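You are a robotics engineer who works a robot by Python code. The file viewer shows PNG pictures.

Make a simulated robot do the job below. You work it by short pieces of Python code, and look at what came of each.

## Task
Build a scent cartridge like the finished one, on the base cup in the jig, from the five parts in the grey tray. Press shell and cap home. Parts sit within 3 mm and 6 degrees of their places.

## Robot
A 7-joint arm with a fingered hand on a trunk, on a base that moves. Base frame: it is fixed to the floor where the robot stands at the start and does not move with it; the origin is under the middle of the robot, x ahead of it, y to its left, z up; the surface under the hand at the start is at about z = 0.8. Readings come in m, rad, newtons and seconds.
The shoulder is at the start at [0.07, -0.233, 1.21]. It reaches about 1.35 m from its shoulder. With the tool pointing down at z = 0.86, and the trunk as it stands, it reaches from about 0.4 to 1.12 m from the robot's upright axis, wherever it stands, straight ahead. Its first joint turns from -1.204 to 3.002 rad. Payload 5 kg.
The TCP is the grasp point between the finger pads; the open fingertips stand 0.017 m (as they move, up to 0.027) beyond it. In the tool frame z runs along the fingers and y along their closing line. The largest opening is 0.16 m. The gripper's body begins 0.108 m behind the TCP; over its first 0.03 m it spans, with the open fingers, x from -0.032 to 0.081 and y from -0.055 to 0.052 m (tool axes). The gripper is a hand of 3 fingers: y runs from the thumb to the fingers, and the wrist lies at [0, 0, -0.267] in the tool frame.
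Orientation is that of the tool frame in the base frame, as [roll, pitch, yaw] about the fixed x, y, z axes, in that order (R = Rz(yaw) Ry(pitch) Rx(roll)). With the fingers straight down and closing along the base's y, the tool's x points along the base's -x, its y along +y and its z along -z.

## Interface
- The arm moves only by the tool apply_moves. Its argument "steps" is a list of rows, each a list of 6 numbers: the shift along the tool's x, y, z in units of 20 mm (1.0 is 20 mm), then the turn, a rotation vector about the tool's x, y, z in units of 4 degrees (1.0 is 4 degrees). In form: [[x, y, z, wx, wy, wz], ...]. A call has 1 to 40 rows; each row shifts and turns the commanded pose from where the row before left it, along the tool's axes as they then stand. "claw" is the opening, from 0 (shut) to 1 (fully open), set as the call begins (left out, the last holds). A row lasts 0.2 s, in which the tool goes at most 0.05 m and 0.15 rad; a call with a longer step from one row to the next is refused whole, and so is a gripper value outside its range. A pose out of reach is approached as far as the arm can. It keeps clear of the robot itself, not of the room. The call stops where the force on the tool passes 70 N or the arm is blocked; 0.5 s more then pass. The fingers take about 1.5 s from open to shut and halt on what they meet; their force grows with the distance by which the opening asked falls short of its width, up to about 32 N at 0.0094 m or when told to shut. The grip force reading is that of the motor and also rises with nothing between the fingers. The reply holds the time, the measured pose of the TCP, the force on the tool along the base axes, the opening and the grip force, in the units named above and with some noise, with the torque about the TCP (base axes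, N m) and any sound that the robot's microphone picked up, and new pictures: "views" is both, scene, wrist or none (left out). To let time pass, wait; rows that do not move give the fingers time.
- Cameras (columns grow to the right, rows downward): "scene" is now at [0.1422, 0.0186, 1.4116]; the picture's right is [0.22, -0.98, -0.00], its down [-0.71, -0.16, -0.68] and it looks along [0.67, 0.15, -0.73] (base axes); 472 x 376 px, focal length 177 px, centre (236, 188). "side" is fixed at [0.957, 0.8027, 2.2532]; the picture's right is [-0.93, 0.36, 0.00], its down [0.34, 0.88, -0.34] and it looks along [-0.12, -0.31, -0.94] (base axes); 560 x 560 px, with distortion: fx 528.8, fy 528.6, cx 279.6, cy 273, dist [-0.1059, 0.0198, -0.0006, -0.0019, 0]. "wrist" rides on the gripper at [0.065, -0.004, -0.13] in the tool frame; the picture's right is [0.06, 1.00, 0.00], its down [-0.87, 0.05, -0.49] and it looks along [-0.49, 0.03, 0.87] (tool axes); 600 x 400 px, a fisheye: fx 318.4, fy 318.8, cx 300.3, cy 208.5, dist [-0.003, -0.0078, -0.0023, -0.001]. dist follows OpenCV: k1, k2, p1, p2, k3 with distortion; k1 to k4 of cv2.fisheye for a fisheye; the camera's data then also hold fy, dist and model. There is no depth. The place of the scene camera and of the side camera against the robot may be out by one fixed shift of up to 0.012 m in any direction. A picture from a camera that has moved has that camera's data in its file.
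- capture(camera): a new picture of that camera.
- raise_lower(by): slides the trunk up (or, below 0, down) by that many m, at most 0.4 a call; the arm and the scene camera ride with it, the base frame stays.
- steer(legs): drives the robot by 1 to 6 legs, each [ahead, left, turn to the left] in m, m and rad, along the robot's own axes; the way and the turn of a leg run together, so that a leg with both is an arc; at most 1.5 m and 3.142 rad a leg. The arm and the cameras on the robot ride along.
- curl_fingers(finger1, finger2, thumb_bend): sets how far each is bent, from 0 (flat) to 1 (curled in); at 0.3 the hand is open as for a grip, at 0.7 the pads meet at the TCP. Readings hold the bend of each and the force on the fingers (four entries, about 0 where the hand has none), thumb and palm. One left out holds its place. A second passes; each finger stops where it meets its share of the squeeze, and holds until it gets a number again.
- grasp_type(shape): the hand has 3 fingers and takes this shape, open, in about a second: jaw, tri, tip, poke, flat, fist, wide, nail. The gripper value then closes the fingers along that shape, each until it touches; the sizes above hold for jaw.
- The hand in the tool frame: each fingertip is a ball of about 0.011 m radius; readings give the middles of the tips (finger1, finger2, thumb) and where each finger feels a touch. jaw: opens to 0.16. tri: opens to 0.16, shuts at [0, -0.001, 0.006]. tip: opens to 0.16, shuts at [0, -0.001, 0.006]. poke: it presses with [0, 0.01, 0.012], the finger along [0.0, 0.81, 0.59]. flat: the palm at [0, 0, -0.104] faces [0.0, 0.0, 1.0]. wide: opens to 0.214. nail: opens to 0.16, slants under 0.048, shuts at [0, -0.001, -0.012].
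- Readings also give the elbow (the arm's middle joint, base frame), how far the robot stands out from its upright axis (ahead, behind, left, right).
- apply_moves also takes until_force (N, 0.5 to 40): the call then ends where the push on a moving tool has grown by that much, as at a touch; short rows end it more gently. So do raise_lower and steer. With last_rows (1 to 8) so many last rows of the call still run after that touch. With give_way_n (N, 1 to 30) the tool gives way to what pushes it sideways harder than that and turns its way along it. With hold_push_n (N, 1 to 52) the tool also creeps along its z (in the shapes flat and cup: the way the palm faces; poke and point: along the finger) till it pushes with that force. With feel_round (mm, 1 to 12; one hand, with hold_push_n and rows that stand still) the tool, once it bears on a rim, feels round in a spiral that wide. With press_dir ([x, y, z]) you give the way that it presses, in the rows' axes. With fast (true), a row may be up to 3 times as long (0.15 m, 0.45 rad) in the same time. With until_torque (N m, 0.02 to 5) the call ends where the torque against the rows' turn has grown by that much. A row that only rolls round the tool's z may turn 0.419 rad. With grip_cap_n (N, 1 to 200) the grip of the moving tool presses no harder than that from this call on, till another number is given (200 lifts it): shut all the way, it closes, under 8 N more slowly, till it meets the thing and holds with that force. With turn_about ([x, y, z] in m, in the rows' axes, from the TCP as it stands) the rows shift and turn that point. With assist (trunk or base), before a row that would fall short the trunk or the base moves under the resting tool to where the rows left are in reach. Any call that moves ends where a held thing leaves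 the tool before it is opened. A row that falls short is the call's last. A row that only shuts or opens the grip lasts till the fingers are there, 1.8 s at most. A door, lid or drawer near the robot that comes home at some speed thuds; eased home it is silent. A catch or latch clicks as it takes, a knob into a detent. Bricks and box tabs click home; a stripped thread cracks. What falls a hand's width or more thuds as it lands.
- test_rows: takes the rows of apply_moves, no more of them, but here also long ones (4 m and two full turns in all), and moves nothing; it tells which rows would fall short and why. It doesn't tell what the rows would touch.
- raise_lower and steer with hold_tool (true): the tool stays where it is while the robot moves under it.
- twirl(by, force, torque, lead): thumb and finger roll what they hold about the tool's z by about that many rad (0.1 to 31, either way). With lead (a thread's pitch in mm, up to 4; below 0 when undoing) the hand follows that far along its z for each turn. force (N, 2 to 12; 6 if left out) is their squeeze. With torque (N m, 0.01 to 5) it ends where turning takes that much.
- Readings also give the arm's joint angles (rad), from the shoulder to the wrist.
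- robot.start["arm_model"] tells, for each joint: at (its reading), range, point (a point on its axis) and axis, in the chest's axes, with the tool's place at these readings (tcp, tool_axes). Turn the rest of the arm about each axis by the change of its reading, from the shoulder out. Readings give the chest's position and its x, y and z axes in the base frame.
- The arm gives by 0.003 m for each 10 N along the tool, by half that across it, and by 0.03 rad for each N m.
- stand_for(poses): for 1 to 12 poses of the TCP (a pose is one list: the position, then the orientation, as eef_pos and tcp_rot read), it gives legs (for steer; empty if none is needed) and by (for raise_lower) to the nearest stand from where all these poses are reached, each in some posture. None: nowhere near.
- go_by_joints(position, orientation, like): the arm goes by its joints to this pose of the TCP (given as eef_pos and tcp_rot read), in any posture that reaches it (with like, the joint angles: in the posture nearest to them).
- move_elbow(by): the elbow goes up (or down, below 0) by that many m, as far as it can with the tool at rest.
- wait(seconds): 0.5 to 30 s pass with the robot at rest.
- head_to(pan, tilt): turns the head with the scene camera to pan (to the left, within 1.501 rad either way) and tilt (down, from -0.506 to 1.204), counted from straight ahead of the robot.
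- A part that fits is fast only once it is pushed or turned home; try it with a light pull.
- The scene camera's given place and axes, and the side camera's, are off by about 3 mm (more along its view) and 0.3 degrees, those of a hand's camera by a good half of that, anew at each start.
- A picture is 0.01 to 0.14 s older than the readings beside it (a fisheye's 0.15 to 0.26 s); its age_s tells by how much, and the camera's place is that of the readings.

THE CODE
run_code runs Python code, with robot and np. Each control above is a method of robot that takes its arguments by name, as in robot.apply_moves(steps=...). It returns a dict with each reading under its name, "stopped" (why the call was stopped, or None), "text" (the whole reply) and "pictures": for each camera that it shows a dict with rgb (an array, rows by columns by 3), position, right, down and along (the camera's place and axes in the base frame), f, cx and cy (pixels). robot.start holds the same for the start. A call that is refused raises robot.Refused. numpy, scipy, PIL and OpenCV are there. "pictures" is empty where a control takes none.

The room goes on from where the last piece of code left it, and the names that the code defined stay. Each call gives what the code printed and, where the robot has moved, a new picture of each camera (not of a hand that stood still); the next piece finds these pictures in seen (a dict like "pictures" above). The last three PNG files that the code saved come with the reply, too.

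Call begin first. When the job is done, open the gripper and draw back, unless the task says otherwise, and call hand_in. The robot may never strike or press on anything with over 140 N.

Request:
begin()

```text
The code runs in /workdir/runs/start0.
time_s: 0.0
eef_pos: [0.6345, 0.2812, 1.1224]
tcp_rot: [3.14, 0.0, 3.141]
force: [-0.3, -0.3, 0.2]
ft_torque: [0.0, 0.02, -0.01]
width: 0.1601
finger_force: 0.1
shape: jaw
bend: [0.3, 0.3, 0.3]
finger forces: [0.0, 0.1, 0.1, 0.0, 0.0, 0.1]
fingertips: [[0.0155, 0.0896, 0.0069], [-0.0148, 0.0898, 0.0071], [-0.0003, -0.0916, 0.0051]]
joint angles: [2.14, -0.091, -1.686, 1.539, -1.419, 0.567, 1.641]
elbow: [0.5388, -0.1445, 1.5094]
trunk travel left (down, up): [-0.6, 0.34]
robot x, y, heading: [-0.0011, 0.0006, 0.001]
stands out: [0.689, 0.28, 0.383, 0.309]
chest position: [0.005, -0.0009, 1.2093]
chest axes: [[1.0, 0.0, -0.0044], [0.0, 1.0, 0.0005], [0.0044, -0.0005, 1.0]]
head pan, tilt: [0.222, 0.817]
at 0 s; pictures: scene, wrist, side
```

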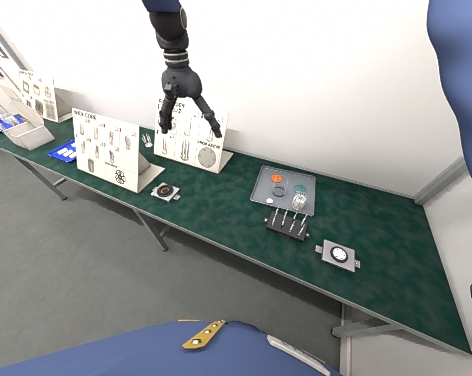

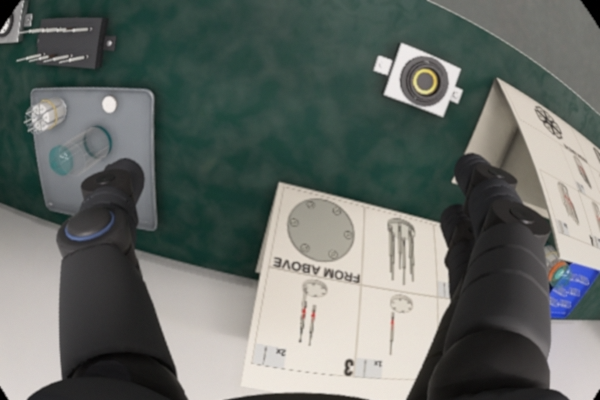

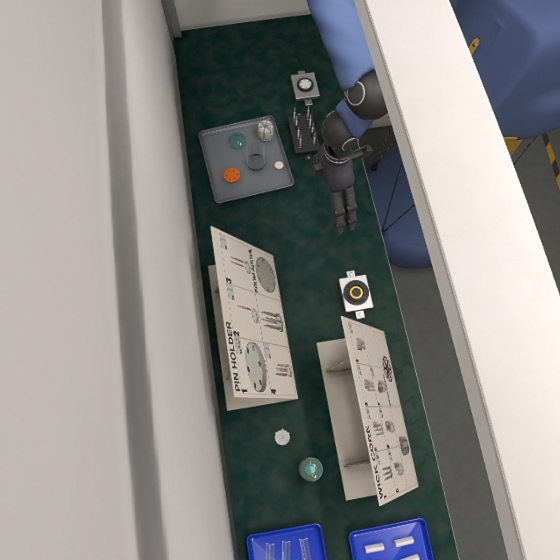

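```python
from PIL import Image
import cv2, json
print({k:(v if k!='pictures' else None) for k,v in robot.start.items() if k!='text'})
P=robot.start['pictures']
for k,p in P.items():
    print(k,{kk:vv for kk,vv in p.items() if kk!='rgb'})
def up(p,name,box=None,s=3):
    im=Image.fromarray(p['rgb'] if isinstance(p,dict) else p)
    if box: im=im.crop(box)
    im=im.resize((int(im.width*s),int(im.height*s)),Image.LANCZOS)
    im.save(name)
up(P['side'],'a.png',(180,50,440,560),3)
up(P['scene'],'b.png',(0,60,400,300),4)
up(P['wrist'],'c.png',None,2.5)
```

```text
{'stopped': None, 'time_s': 0.0, 'eef_pos': [0.6345, 0.2812, 1.1224], 'tcp_rot': [3.14, 0.0, 3.141], 'force': [-0.3, -0.3, 0.2], 'ft_torque': [0.0, 0.02, -0.01], 'width': 0.1601, 'finger_force': 0.1, 'shape': 'jaw', 'bend': [0.3, 0.3, 0.3], 'finger forces': [0.0, 0.1, 0.1, 0.0, 0.0, 0.1], 'fingertips': [[0.0155, 0.0896, 0.0069], [-0.0148, 0.0898, 0.0071], [-0.0003, -0.0916, 0.0051]], 'joint angles': [2.14, -0.091, -1.686, 1.539, -1.419, 0.567, 1.641], 'elbow': [0.5388, -0.1445, 1.5094], 'trunk travel left (down, up)': [-0.6, 0.34], 'robot x, y, heading': [-0.0011, 0.0006, 0.001], 'stands out': [0.689, 0.28, 0.383, 0.309], 'chest position': [0.005, -0.0009, 1.2093], 'chest axes': [[1.0, 0.0, -0.0044], [0.0, 1.0, 0.0005], [0.0044, -0.0005, 1.0]], 'head pan, tilt': [0.222, 0.817], 'pictures': None, 'arm_model': {'at': [2.13942, -0.09128, -1.68599, 1.53886, -1.41895, 0.56776, 1.64078], 'range': [[-1.15192, 2.96706], [-0.40143, 2.56563], [-2.56563, 2.56563], [0.03491, 2.51327], [-1.46608, 1.46608], [-2.00713, 2.00713], [-3.00197, 3.00197]], 'point': [[0.0646, -0.1446, 0.0009], [0.0646, -0.2326, 0.001], [0.2056, -0.2172, 0.0919], [0.5341, -0.144, 0.2986], [0.5711, 0.2789, 0.2645], [0.6223, 0.2823, 0.1855], [0.6227, 0.2822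, 0.1305]], 'axis': [[0.0, -1.0, 0.0005], [0.5421, -0.0004, -0.8403], [0.8368, 0.0914, 0.5398], [-0.5473, 0.1149, 0.829], [0.8368, 0.0597, 0.5442], [-0.07, 0.9975, -0.0019], [0.0079, -0.0014, -1.0]], 'slides': [False, False, False, False, False, False, False], 'tcp': [0.6244, 0.282, -0.0813], 'tool_axes': [[-1.0, -0.0001, -0.0079], [-0.0001, 1.0, -0.0014], [0.0079, -0.0014, -1.0]]}}
scene {'position': array([0.1422, 0.0186, 1.4116]), 'right': array([ 0.219 , -0.9757, -0.0015]), 'down': array([-0.7139, -0.1592, -0.6819]), 'along': array([ 0.6651,  0.1504, -0.7315]), 'f': 176.6, 'cx': 236.0, 'cy': 188.0, 'age_s': 0.016}
wrist {'position': array([0.5681, 0.2763, 1.2533]), 'right': array([-0.0639,  0.998 , -0.0014]), 'down': array([0.869 , 0.0564, 0.4916]), 'along': array([ 0.4907,  0.0302, -0.8708]), 'f': 318.4, 'cx': 300.3, 'cy': 208.5, 'fy': 318.8, 'dist': array([-0.003 , -0.0078, -0.0023, -0.001 ]), 'model': 'fisheye', 'age_s': 0.181}
side {'position': array([0.957 , 0.8027, 2.2532]), 'right': array([-0.9315,  0.3637,  0.    ]), 'down': array([ 0.3424,  0.877 , -0.337 ]), 'along': array([-0.1226, -0.3139, -0.9415]), 'f': 528.8, 'cx': 279.6, 'cy': 273.0, 'fy': 528.6, 'dist': array([-0.1059,  0.0198, -0.0006, -0.0019,  0.    ]), 'model': 'radial', 'age_s': 0.03}
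at 0 s; pictures: a.png, b.png, c.png
```

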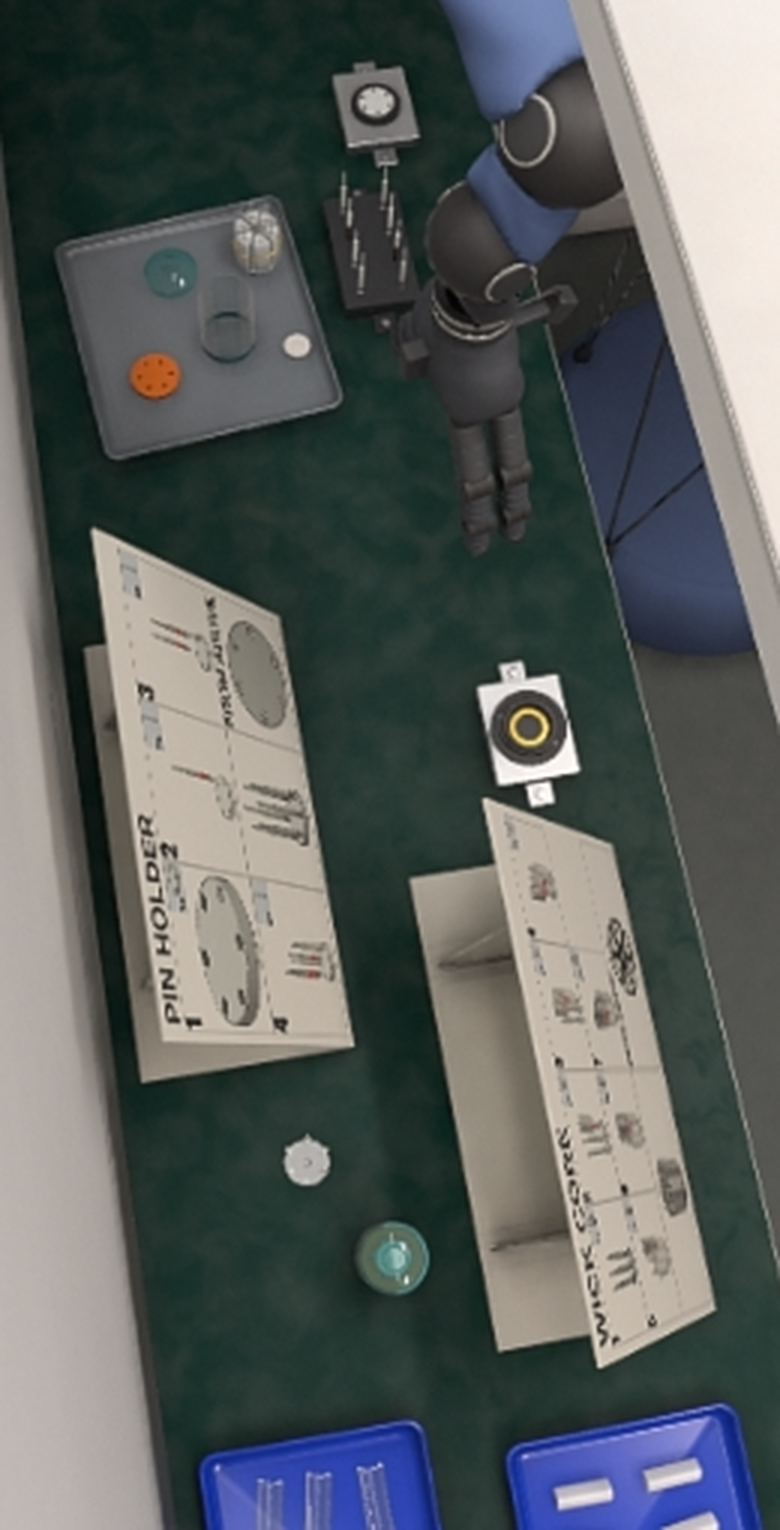

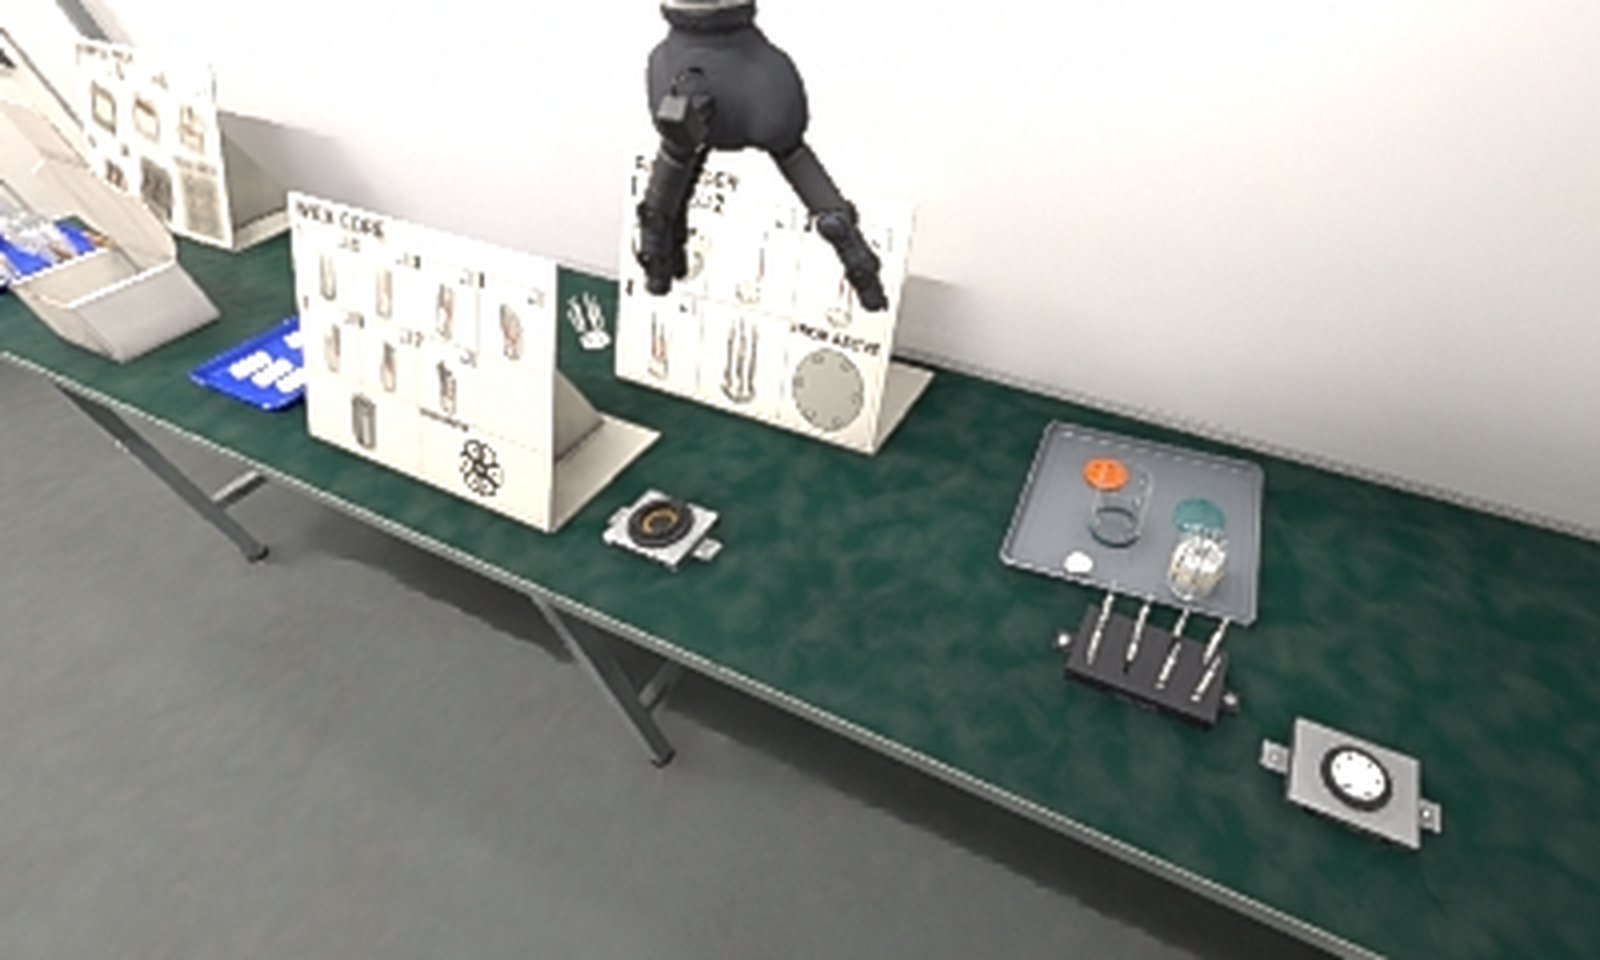

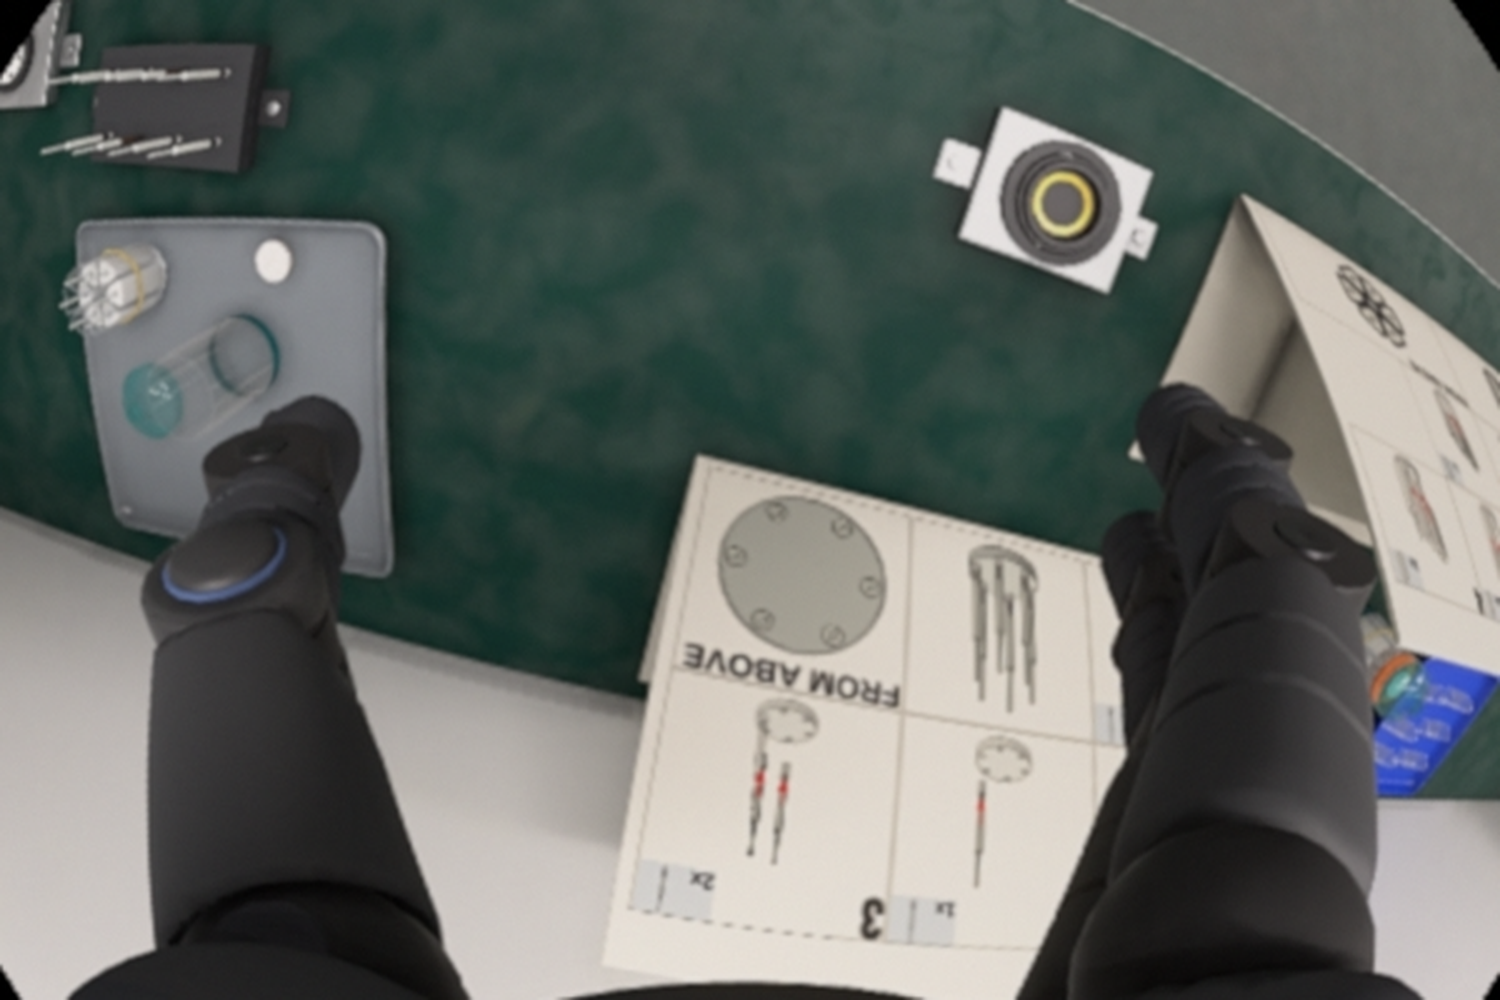

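```python
from scipy.spatial.transform import Rotation as Rot
def ray(p,u,v):
    K=np.array([[p['f'],0,p['cx']],[0,p.get('fy',p['f']),p['cy']],[0,0,1.]])
    m=p.get('model')
    pt=np.array([[[u,v]]],float)
    if m=='fisheye':
        xd=(u-K[0,2])/K[0,0]; yd=(v-K[1,2])/K[1,1]
        td=np.hypot(xd,yd); k=p['dist']; t=td
        for i in range(20):
            t=td/(1+k[0]*t**2+k[1]*t**4+k[2]*t**6+k[3]*t**8)
        s=np.sin(t)/max(td,1e-12)
        c=np.array([xd*s,yd*s,np.cos(t)])
    elif m=='radial':
        x,y=cv2.undistortPoints(pt,K,np.array(p['dist']))[0,0]; c=np.array([x,y,1])
    else:
        c=np.array([(u-K[0,2])/K[0,0],(v-K[1,2])/K[1,1],1])
    d=c[0]*np.array(p['right'])+c[1]*np.array(p['down'])+c[2]*np.array(p['along'])
    return np.array(p['position']),d/np.linalg.norm(d)
def onz(p,u,v,z):
    o,d=ray(p,u,v); return o+d*(z-o[2])/d[2]
def proj(p,X):
    X=np.atleast_2d(X)-np.array(p['position'])
    c=np.stack([X@np.array(p['right']),X@np.array(p['down']),X@np.array(p['along'])],1)
    m=p.get('model'); fx=p['f']; fy=p.get('fy',fx)
    if m=='fisheye':
        r=np.hypot(c[:,0],c[:,1]); t=np.arctan2(r,c[:,2]); k=p['dist']
        td=t*(1+k[0]*t**2+k[1]*t**4+k[2]*t**6+k[3]*t**8); s=td/np.maximum(r,1e-12)
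        return np.stack([p['cx']+fx*c[:,0]*s,p['cy']+fy*c[:,1]*s],1)
    x=c[:,0]/c[:,2]; y=c[:,1]/c[:,2]
    if m=='radial':
        k1,k2,p1,p2,k3=p['dist']; r2=x*x+y*y; g=1+k1*r2+k2*r2**2+k3*r2**3
        x,y=x*g+2*p1*x*y+p2*(r2+2*x*x), y*g+p1*(r2+2*y*y)+2*p2*x*y
    return np.stack([p['cx']+fx*x,p['cy']+fy*y],1)
def tri(*obs):
    A=np.zeros((3,3));b=np.zeros(3);R=[]
    for p,u,v in obs:
        o,d=ray(p,u,v); M=np.eye(3)-np.outer(d,d); A+=M;b+=M@o;R.append((o,M))
    X=np.linalg.solve(A,b)
    return X,[round(float(np.linalg.norm(M@(X-o))),4) for o,M in R]
np.set_printoptions(precision=4,suppress=True)
S,W,C=P['side'],P['wrist'],P['scene']
print('cup',tri((S,180+529/3,50+727/3),(W,1062/2.5,203/2.5),(C,660/4,60+520/4)))
print('pad',tri((S,180+297/3,50+346/3),(W,273/2.5,260/2.5),(C,1078/4,60+563/4)))
print('cap',tri((S,180+171/3,50+272/3),(W,153/2.5,401/2.5),(C,1198/4,60+518/4)))
print('shell bottom',tri((S,180+229/3,50+337/3),(W,244/2.5,355/2.5),(C,1115/4,60+525/4)))
print('orange',tri((S,180+155/3,50+376/3),(C,1105/4,60+473/4)))
print('fin',tri((S,180+394/3,50+1256/3),(W,1405/2.5,695/2.5)))
for n,(u,v) in dict(core=(256,240),fin=(394,1256),ph=(307,1161),b1=(410,878),b2=(498,1352),b3=(353,1046),b4=(283,615),b5=(612,843),b6=(715,1308)).items(): print(n,onz(S,180+u/3,50+v/3,0.8))
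print('top1',tri((S,180+484/3,50+797/3),(C,556/4,60+262/4)))
print('top2',tri((S,180+598/3,50+1366/3),(C,290/4,60+193/4)))
print('top3',tri((S,180+92/3,50+527/3),(C,915/4,60+205/4),(W,604/2.5,966/2.5)))
```

```text
cup (array([0.5943, 0.4542, 0.8205]), [0.0079, 0.0038, 0.0042])
pad (array([ 0.6443, -0.0147,  0.8144]), [0.0047, 0.0046, 0.0022])
cap (array([ 0.7368, -0.1422,  0.8195]), [0.0031, 0.0047, 0.0023])
shell bottom (array([ 0.7069, -0.0494,  0.8158]), [0.0043, 0.004, 0.003])
orange (array([ 0.7914, -0.0343,  0.8129]), [0.0018, 0.0018])
fin (array([0.8964, 0.8487, 0.8965]), [0.0047, 0.0047])
core [ 0.6308 -0.1597  0.8   ]
fin [0.8878 0.8547 0.8   ]
ph [0.9289 0.7515 0.8   ]
b1 [0.7465 0.5486 0.8   ]
b2 [0.8347 0.962  0.8   ]
b3 [0.8535 0.6727 0.8   ]
b4 [0.7617 0.2599 0.8   ]
b5 [0.5562 0.5878 0.8   ]
b6 [0.6448 1.0007 0.8   ]
top1 (array([0.7093, 0.553 , 1.0617]), [0.0046, 0.0046])
top2 (array([0.7978, 0.9665, 1.0579]), [0.0044, 0.0044])
top3 (array([0.9166, 0.2281, 1.0654]), [0.0013, 0.0028, 0.0031])
at 0 s; pictures: none, as the robot has not moved
```

```python
ims=[]
for pan,tilt in [(0.8,0.6),(1.4,0.6),(0.5,-0.3),(-0.7,0.6)]:
    r=robot.head_to(pan=pan,tilt=tilt); ims.append(r['pictures']['scene'])
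H=np.vstack([np.hstack([ims[0]['rgb'],ims[1]['rgb']]),np.hstack([ims[2]['rgb'],ims[3]['rgb']])])
up(H,'a.png',None,1.8)
r=robot.head_to(pan=0.3,tilt=0.8)
print(r['text'])
```

```text
time_s: 7.9
eef_pos: [0.6345, 0.2814, 1.1224]
tcp_rot: [3.14, 0.0, 3.141]
force: [-0.5, 1.1, 0.0]
ft_torque: [-0.02, -0.02, 0.0]
width: 0.1601
finger_force: 0.1
shape: jaw
bend: [0.3, 0.3, 0.3]
finger forces: [0.0, 0.0, 0.0, 0.0, 0.0, 0.1]
fingertips: [[0.0155, 0.0896, 0.0069], [-0.0148, 0.0898, 0.0071], [-0.0003, -0.0916, 0.0051]]
joint angles: [2.14, -0.091, -1.686, 1.538, -1.419, 0.569, 1.641]
elbow: [0.5406, -0.1465, 1.5044]
trunk travel left (down, up): [-0.6, 0.34]
robot x, y, heading: [-0.0011, 0.0006, 0.001]
stands out: [0.689, 0.28, 0.383, 0.309]
chest position: [0.005, -0.0009, 1.2093]
chest axes: [[1.0, 0.0, -0.0044], [0.0, 1.0, 0.0005], [0.0044, -0.0005, 1.0]]
head pan, tilt: [0.302, 0.799]
at 8 s; pictures: scene, wrist, side, a.png
```

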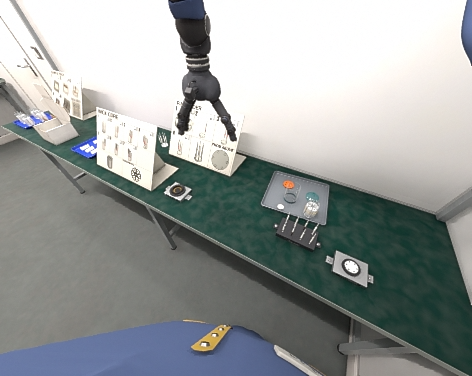

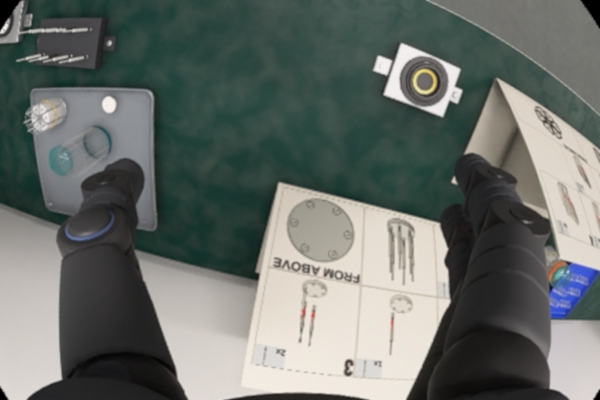

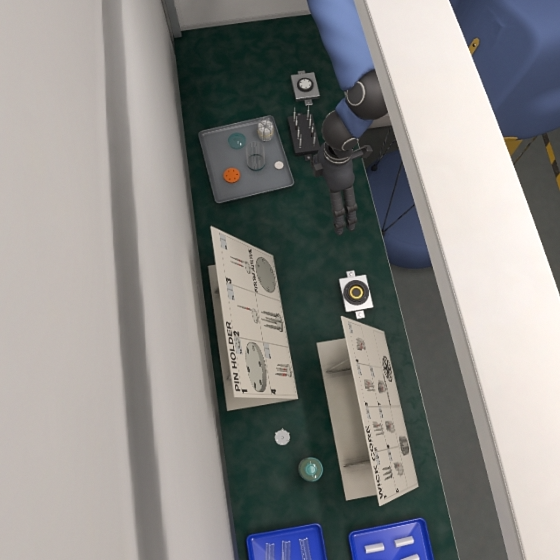

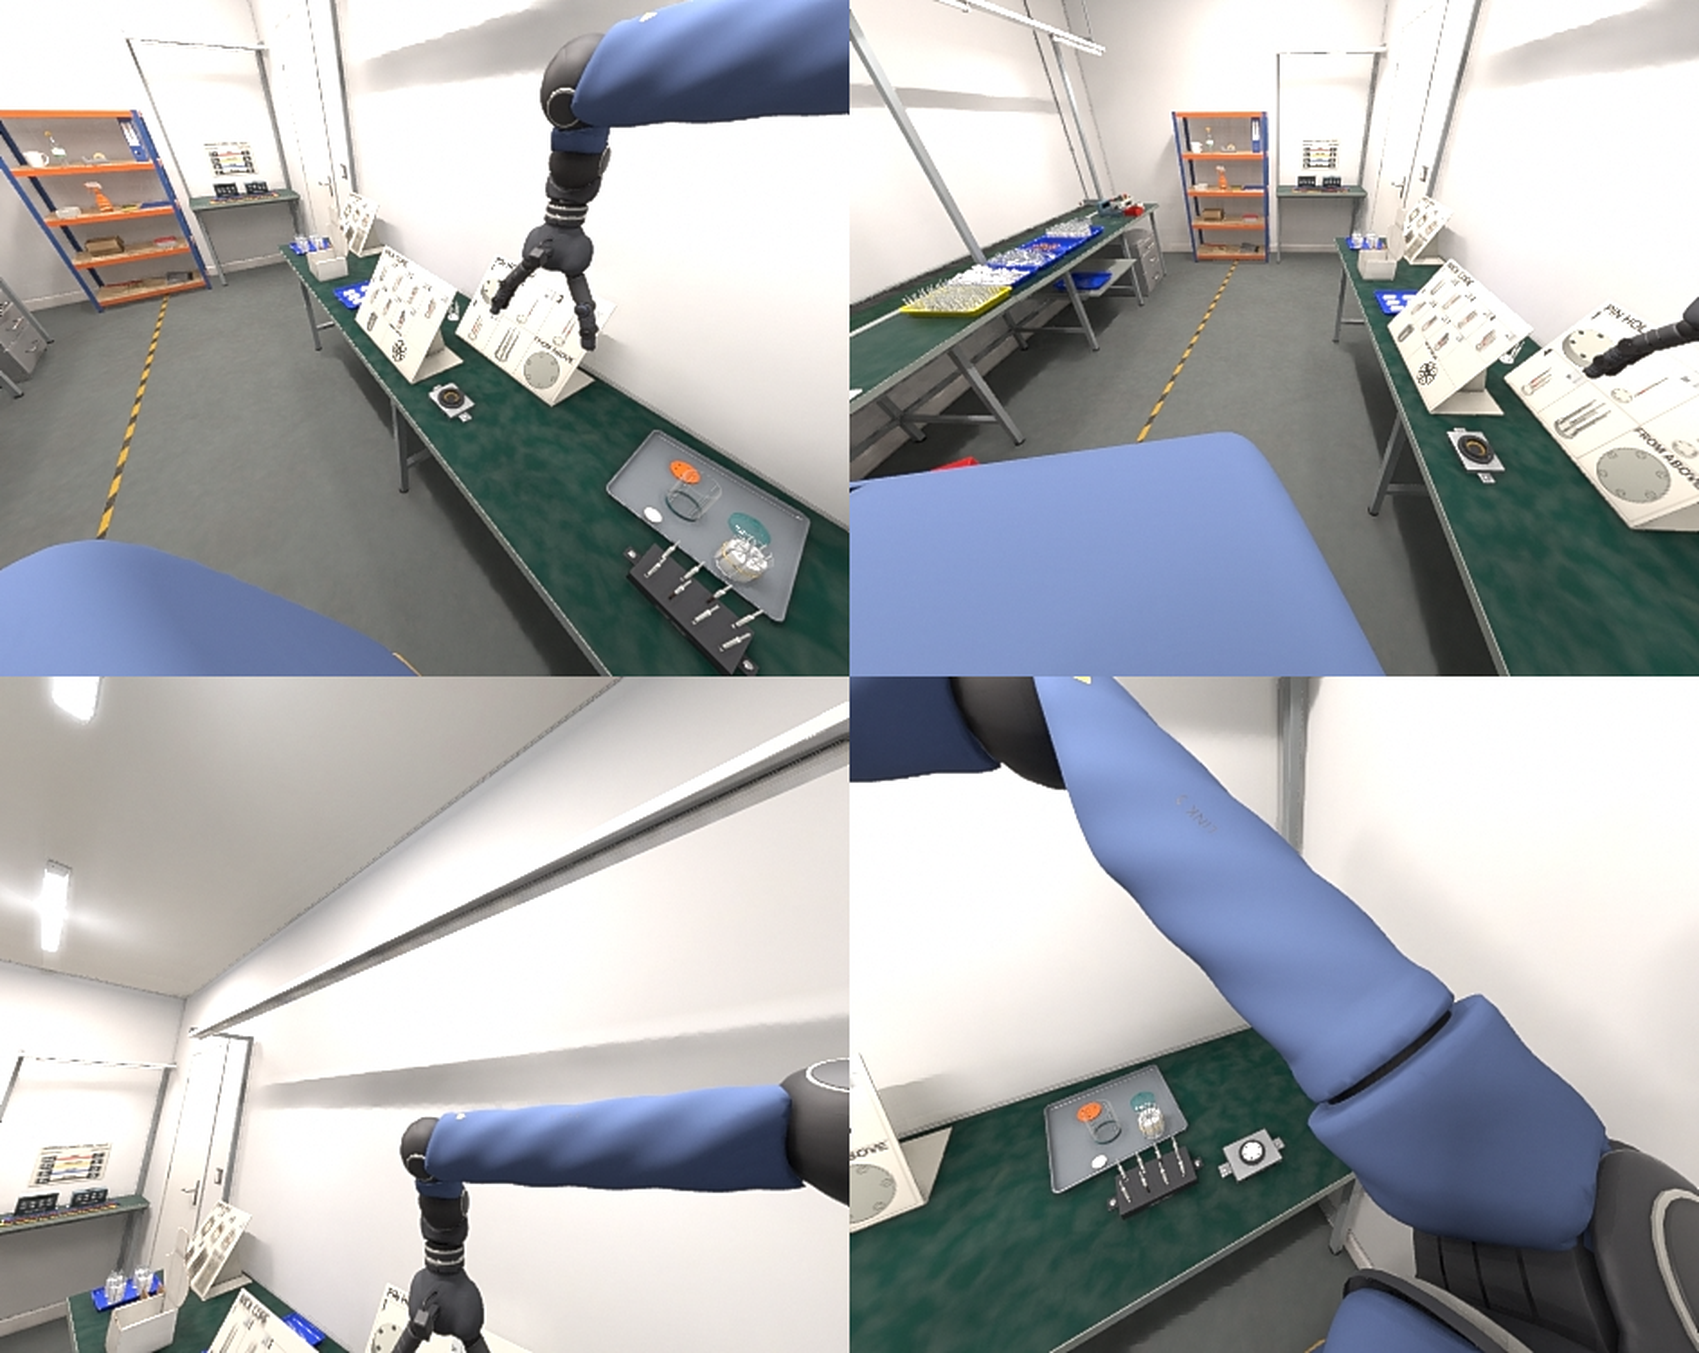

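```python
for uv in [(178,40),(205,300),(232,555),(372,170),(452,520)]: print(uv,onz(S,*uv,0.8))
ST={'r':r}
def upd(r):
    ST['r']=r; return r
def pose(r=None):
    r=r or ST['r']; return np.array(r['eef_pos']),Rot.from_euler('xyz',r['tcp_rot']).as_matrix()
def Rdown(yaw=0,tilt=0,roll=0):
    # yaw about base z (deg); tilt about tool y (deg, + = fingers toward the tool's +x); roll about tool x
    return Rot.from_euler('z',yaw,degrees=True).as_matrix()@np.diag([-1.,1,-1])@Rot.from_euler('y',tilt,degrees=True).as_matrix()@Rot.from_euler('x',roll,degrees=True).as_matrix()
def mkrows(p0,R0,p1,R1,step=0.025,astep=0.1,nmin=1):
    d=np.array(p1)-p0; w=Rot.from_matrix(R0.T@R1).as_rotvec()
    n=int(max(nmin,np.ceil(np.linalg.norm(d)/step),np.ceil(np.linalg.norm(w)/astep)))
    rows=[];R=R0.copy()
    for i in range(n):
        rows.append(list(R.T@(d/n)/0.02)+list(w/n/np.radians(4)))
        R=R@Rot.from_rotvec(w/n).as_matrix()
    return [[float(x) for x in q] for q in rows]
def short(r):
    return 't%.1f pos %s rot %s F %s T %s w %.4f ff %s stop %s'%(r['time_s'],r['eef_pos'],r['tcp_rot'],r['force'],r['ft_torque'],r['width'],r['finger_force'],r['stopped'])
def go(p=None,R=None,step=0.025,astep=0.1,quiet=False,**kw):
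    p0,R0=pose()
    p=p0 if p is None else np.array(p,float); R=R0 if R is None else R
    rows=mkrows(p0,R0,p,R,step,astep)
    for i in range(0,len(rows),40):
        r=upd(robot.apply_moves(steps=rows[i:i+40],**kw))
        if r['stopped']: break
    if not quiet: print(short(r))
    return r
def test(p,R):
    p0,R0=pose(); rows=mkrows(p0,R0,p,R,0.04,0.14)
    t=robot.test_rows(steps=rows[:40]); print(t['text'])
def snap(cam='wrist'):
    return robot.capture(camera=cam)['pictures'][cam]
test([0.62,0.1,1.12],Rdown(-12,0))
test([0.66,-0.07,1.0],Rdown(-12,0))
test([0.62,-0.07,1.0],Rdown(-12,29))
```

```text
(178, 40) [ 0.7835 -0.6347  0.8   ]
(205, 300) [0.9972 0.3171 0.8   ]
(232, 555) [1.153  0.9777 0.8   ]
(372, 170) [0.3693 0.1021 0.8   ]
(452, 520) [0.5989 1.1117 0.8   ]
every row is in reach
fingertips at the last pose, as now bent (base frame): [[0.623, 0.191, 1.114], [0.652, 0.185, 1.114], [0.6, 0.01, 1.117]]
every row is in reach
fingertips at the last pose, as now bent (base frame): [[0.663, 0.021, 0.995], [0.692, 0.015, 0.995], [0.64, -0.16, 0.997]]
every row is in reach
fingertips at the last pose, as now bent (base frame): [[0.621, 0.021, 1.003], [0.647, 0.016, 0.988], [0.598, -0.16, 0.998]]
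at 8 s; pictures: scene, wrist, side
```

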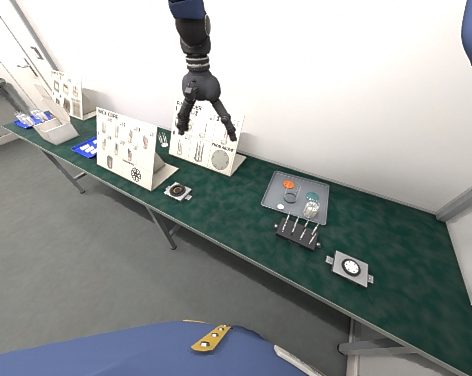

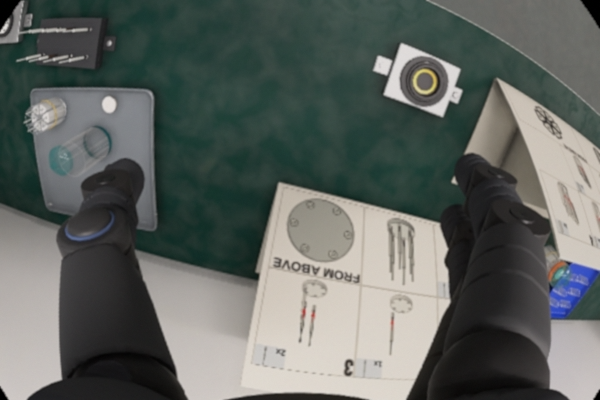

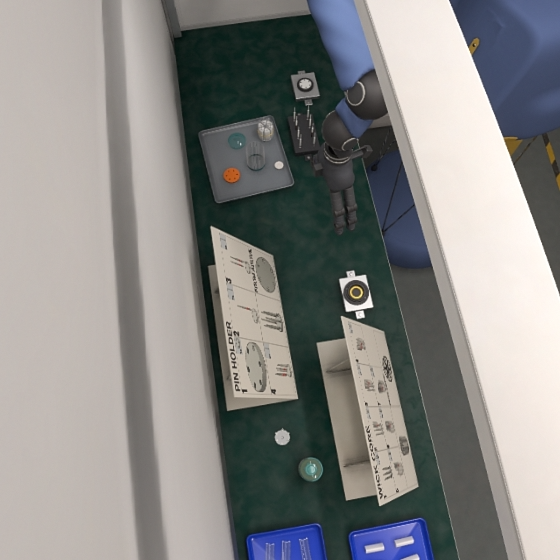

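```python
go([0.62,0.05,1.12],Rdown(-12,0))
go([0.66,-0.07,1.02],Rdown(-12,0))
V={}
robot.wait(seconds=0.5)
V['t1']=snap(); up(V['t1'],'a.png',(100,0,500,300),4)
print(ST['r']['joint angles'])
```

```text
t10.9 pos [0.6184, 0.0495, 1.1217] rot [3.14, 0.001, 2.933] F [0.0, 0.1, 0.0] T [-0.02, -0.01, 0.03] w 0.1602 ff 0.0 stop None
t12.8 pos [0.6605, -0.0712, 1.0205] rot [-3.14, -0.001, 2.937] F [0.2, -0.1, 0.3] T [0.01, -0.02, -0.04] w 0.1602 ff 0.0 stop None
[2.231, 0.452, -2.054, 2.037, -1.159, 0.443, 1.74]
at 13 s; pictures: scene, wrist, side, a.png
```

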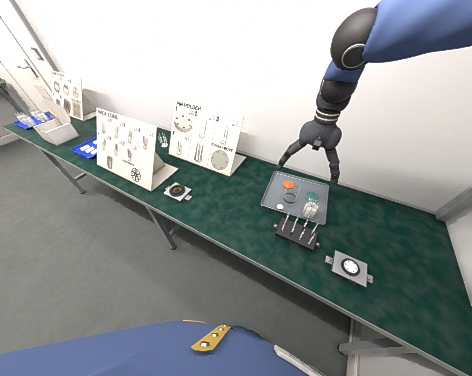

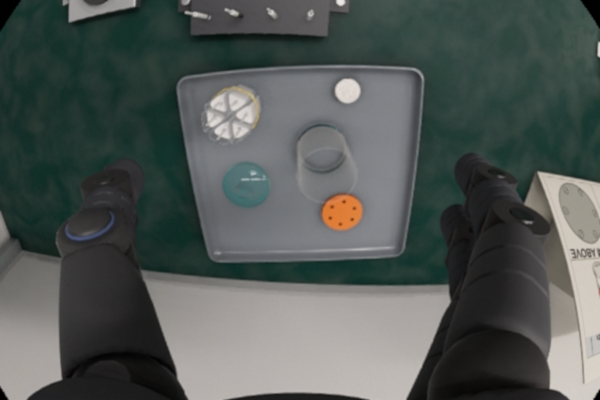

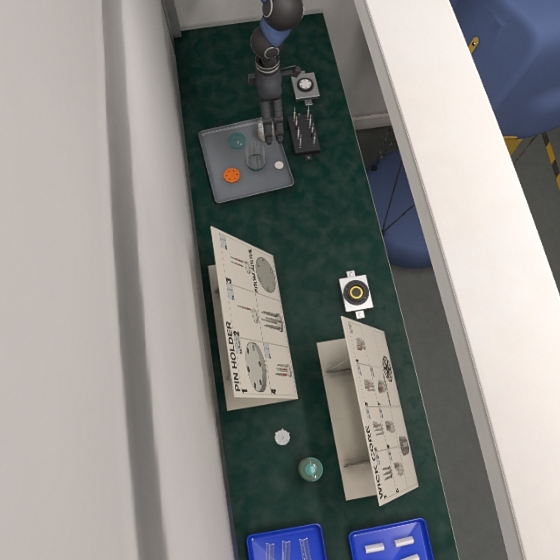

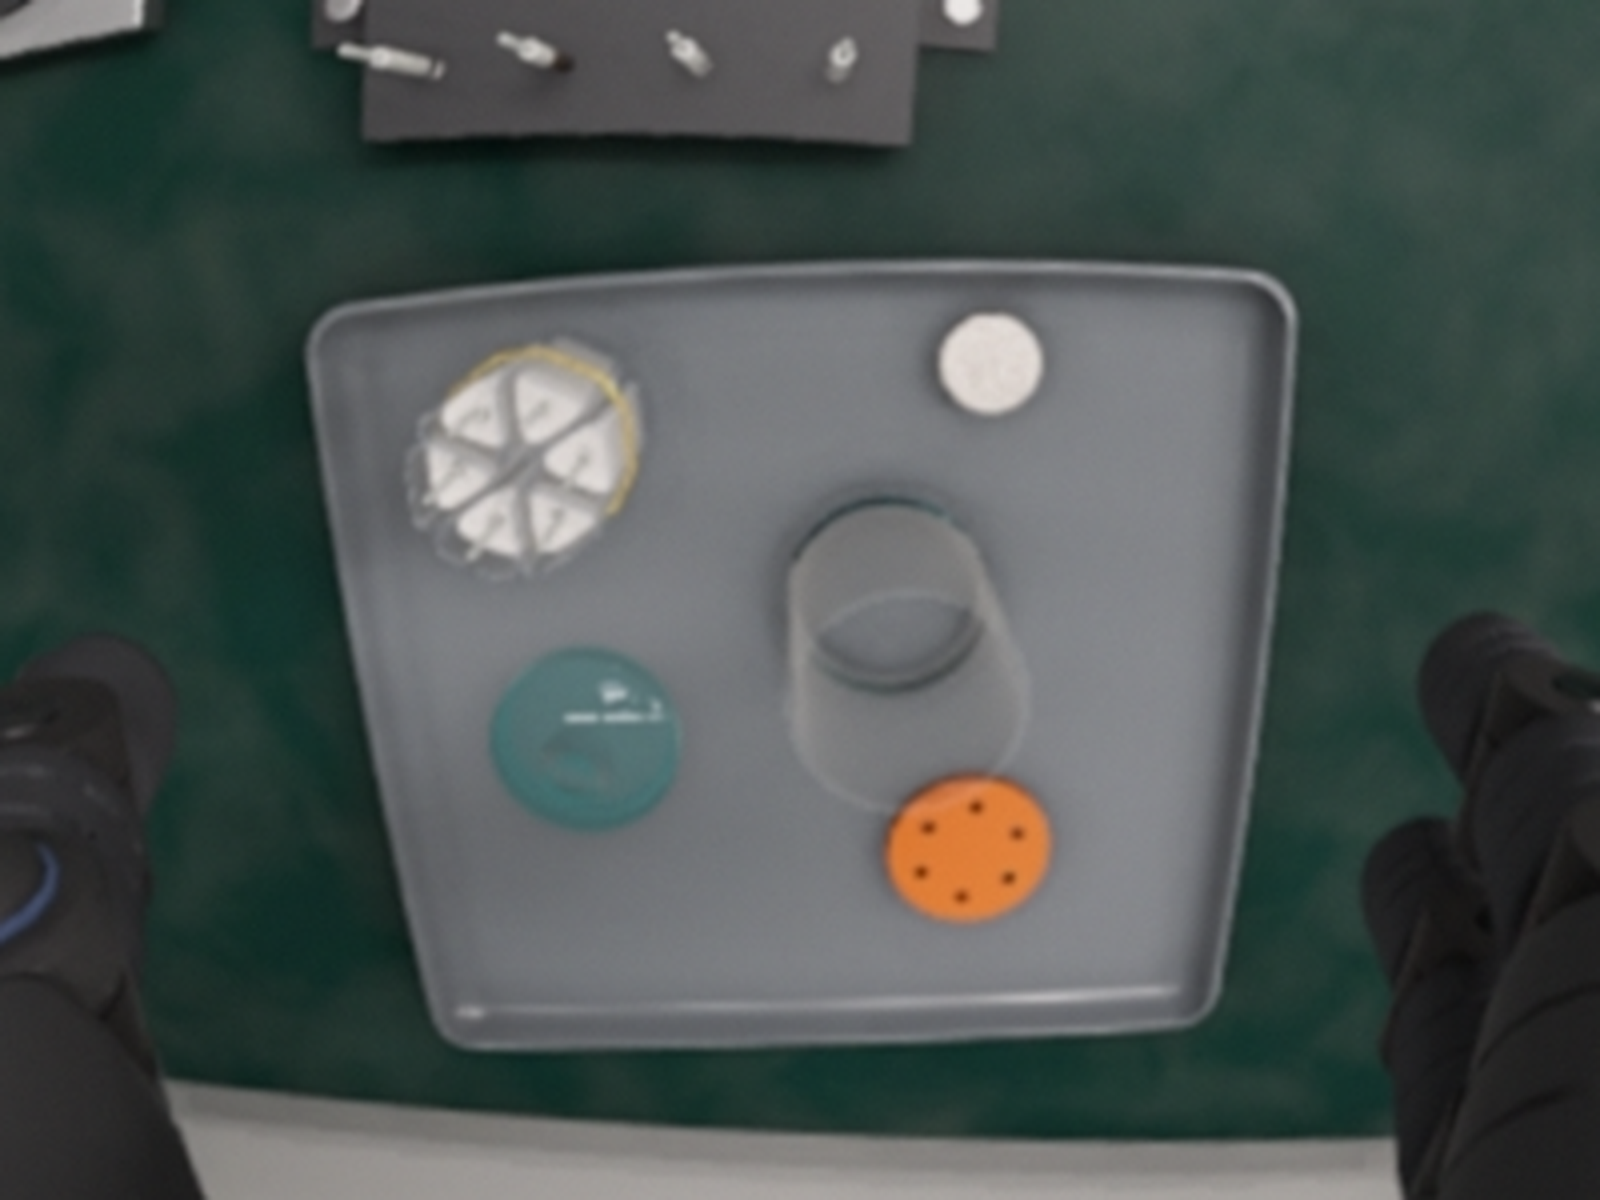

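```python
def look(name,p,R,**kw):
    go(p,R,**kw); upd(robot.wait(seconds=0.6)); V[name]=snap(); V[name]['tcp']=pose(); return V[name]
print('shell top',tri((V['t1'],100+908/4,702/4),(W,165/2.5,400/2.5)))
look('t2',[0.70,-0.09,0.96],Rdown(-12,0)); up(V['t2'],'a.png',(100,0,500,300),4)
look('t3',[0.60,-0.08,0.97],Rdown(-12,-25)); up(V['t3'],'b.png',(100,0,500,300),4)
```

```text
shell top (array([ 0.7087, -0.0553,  0.898 ]), [0.001, 0.001])
t14.3 pos [0.6989, -0.0906, 0.9581] rot [-3.137, 0.0, 2.926] F [-0.8, -0.4, -0.4] T [0.0, -0.01, 0.04] w 0.1602 ff 0.1 stop None
t16.3 pos [0.5989, -0.0788, 0.9727] rot [3.13, 0.438, 2.925] F [-0.5, -0.3, -1.2] T [-0.01, 0.0, 0.02] w 0.1602 ff 0.1 stop None
at 17 s; pictures: scene, wrist, side, a.png, b.png
```

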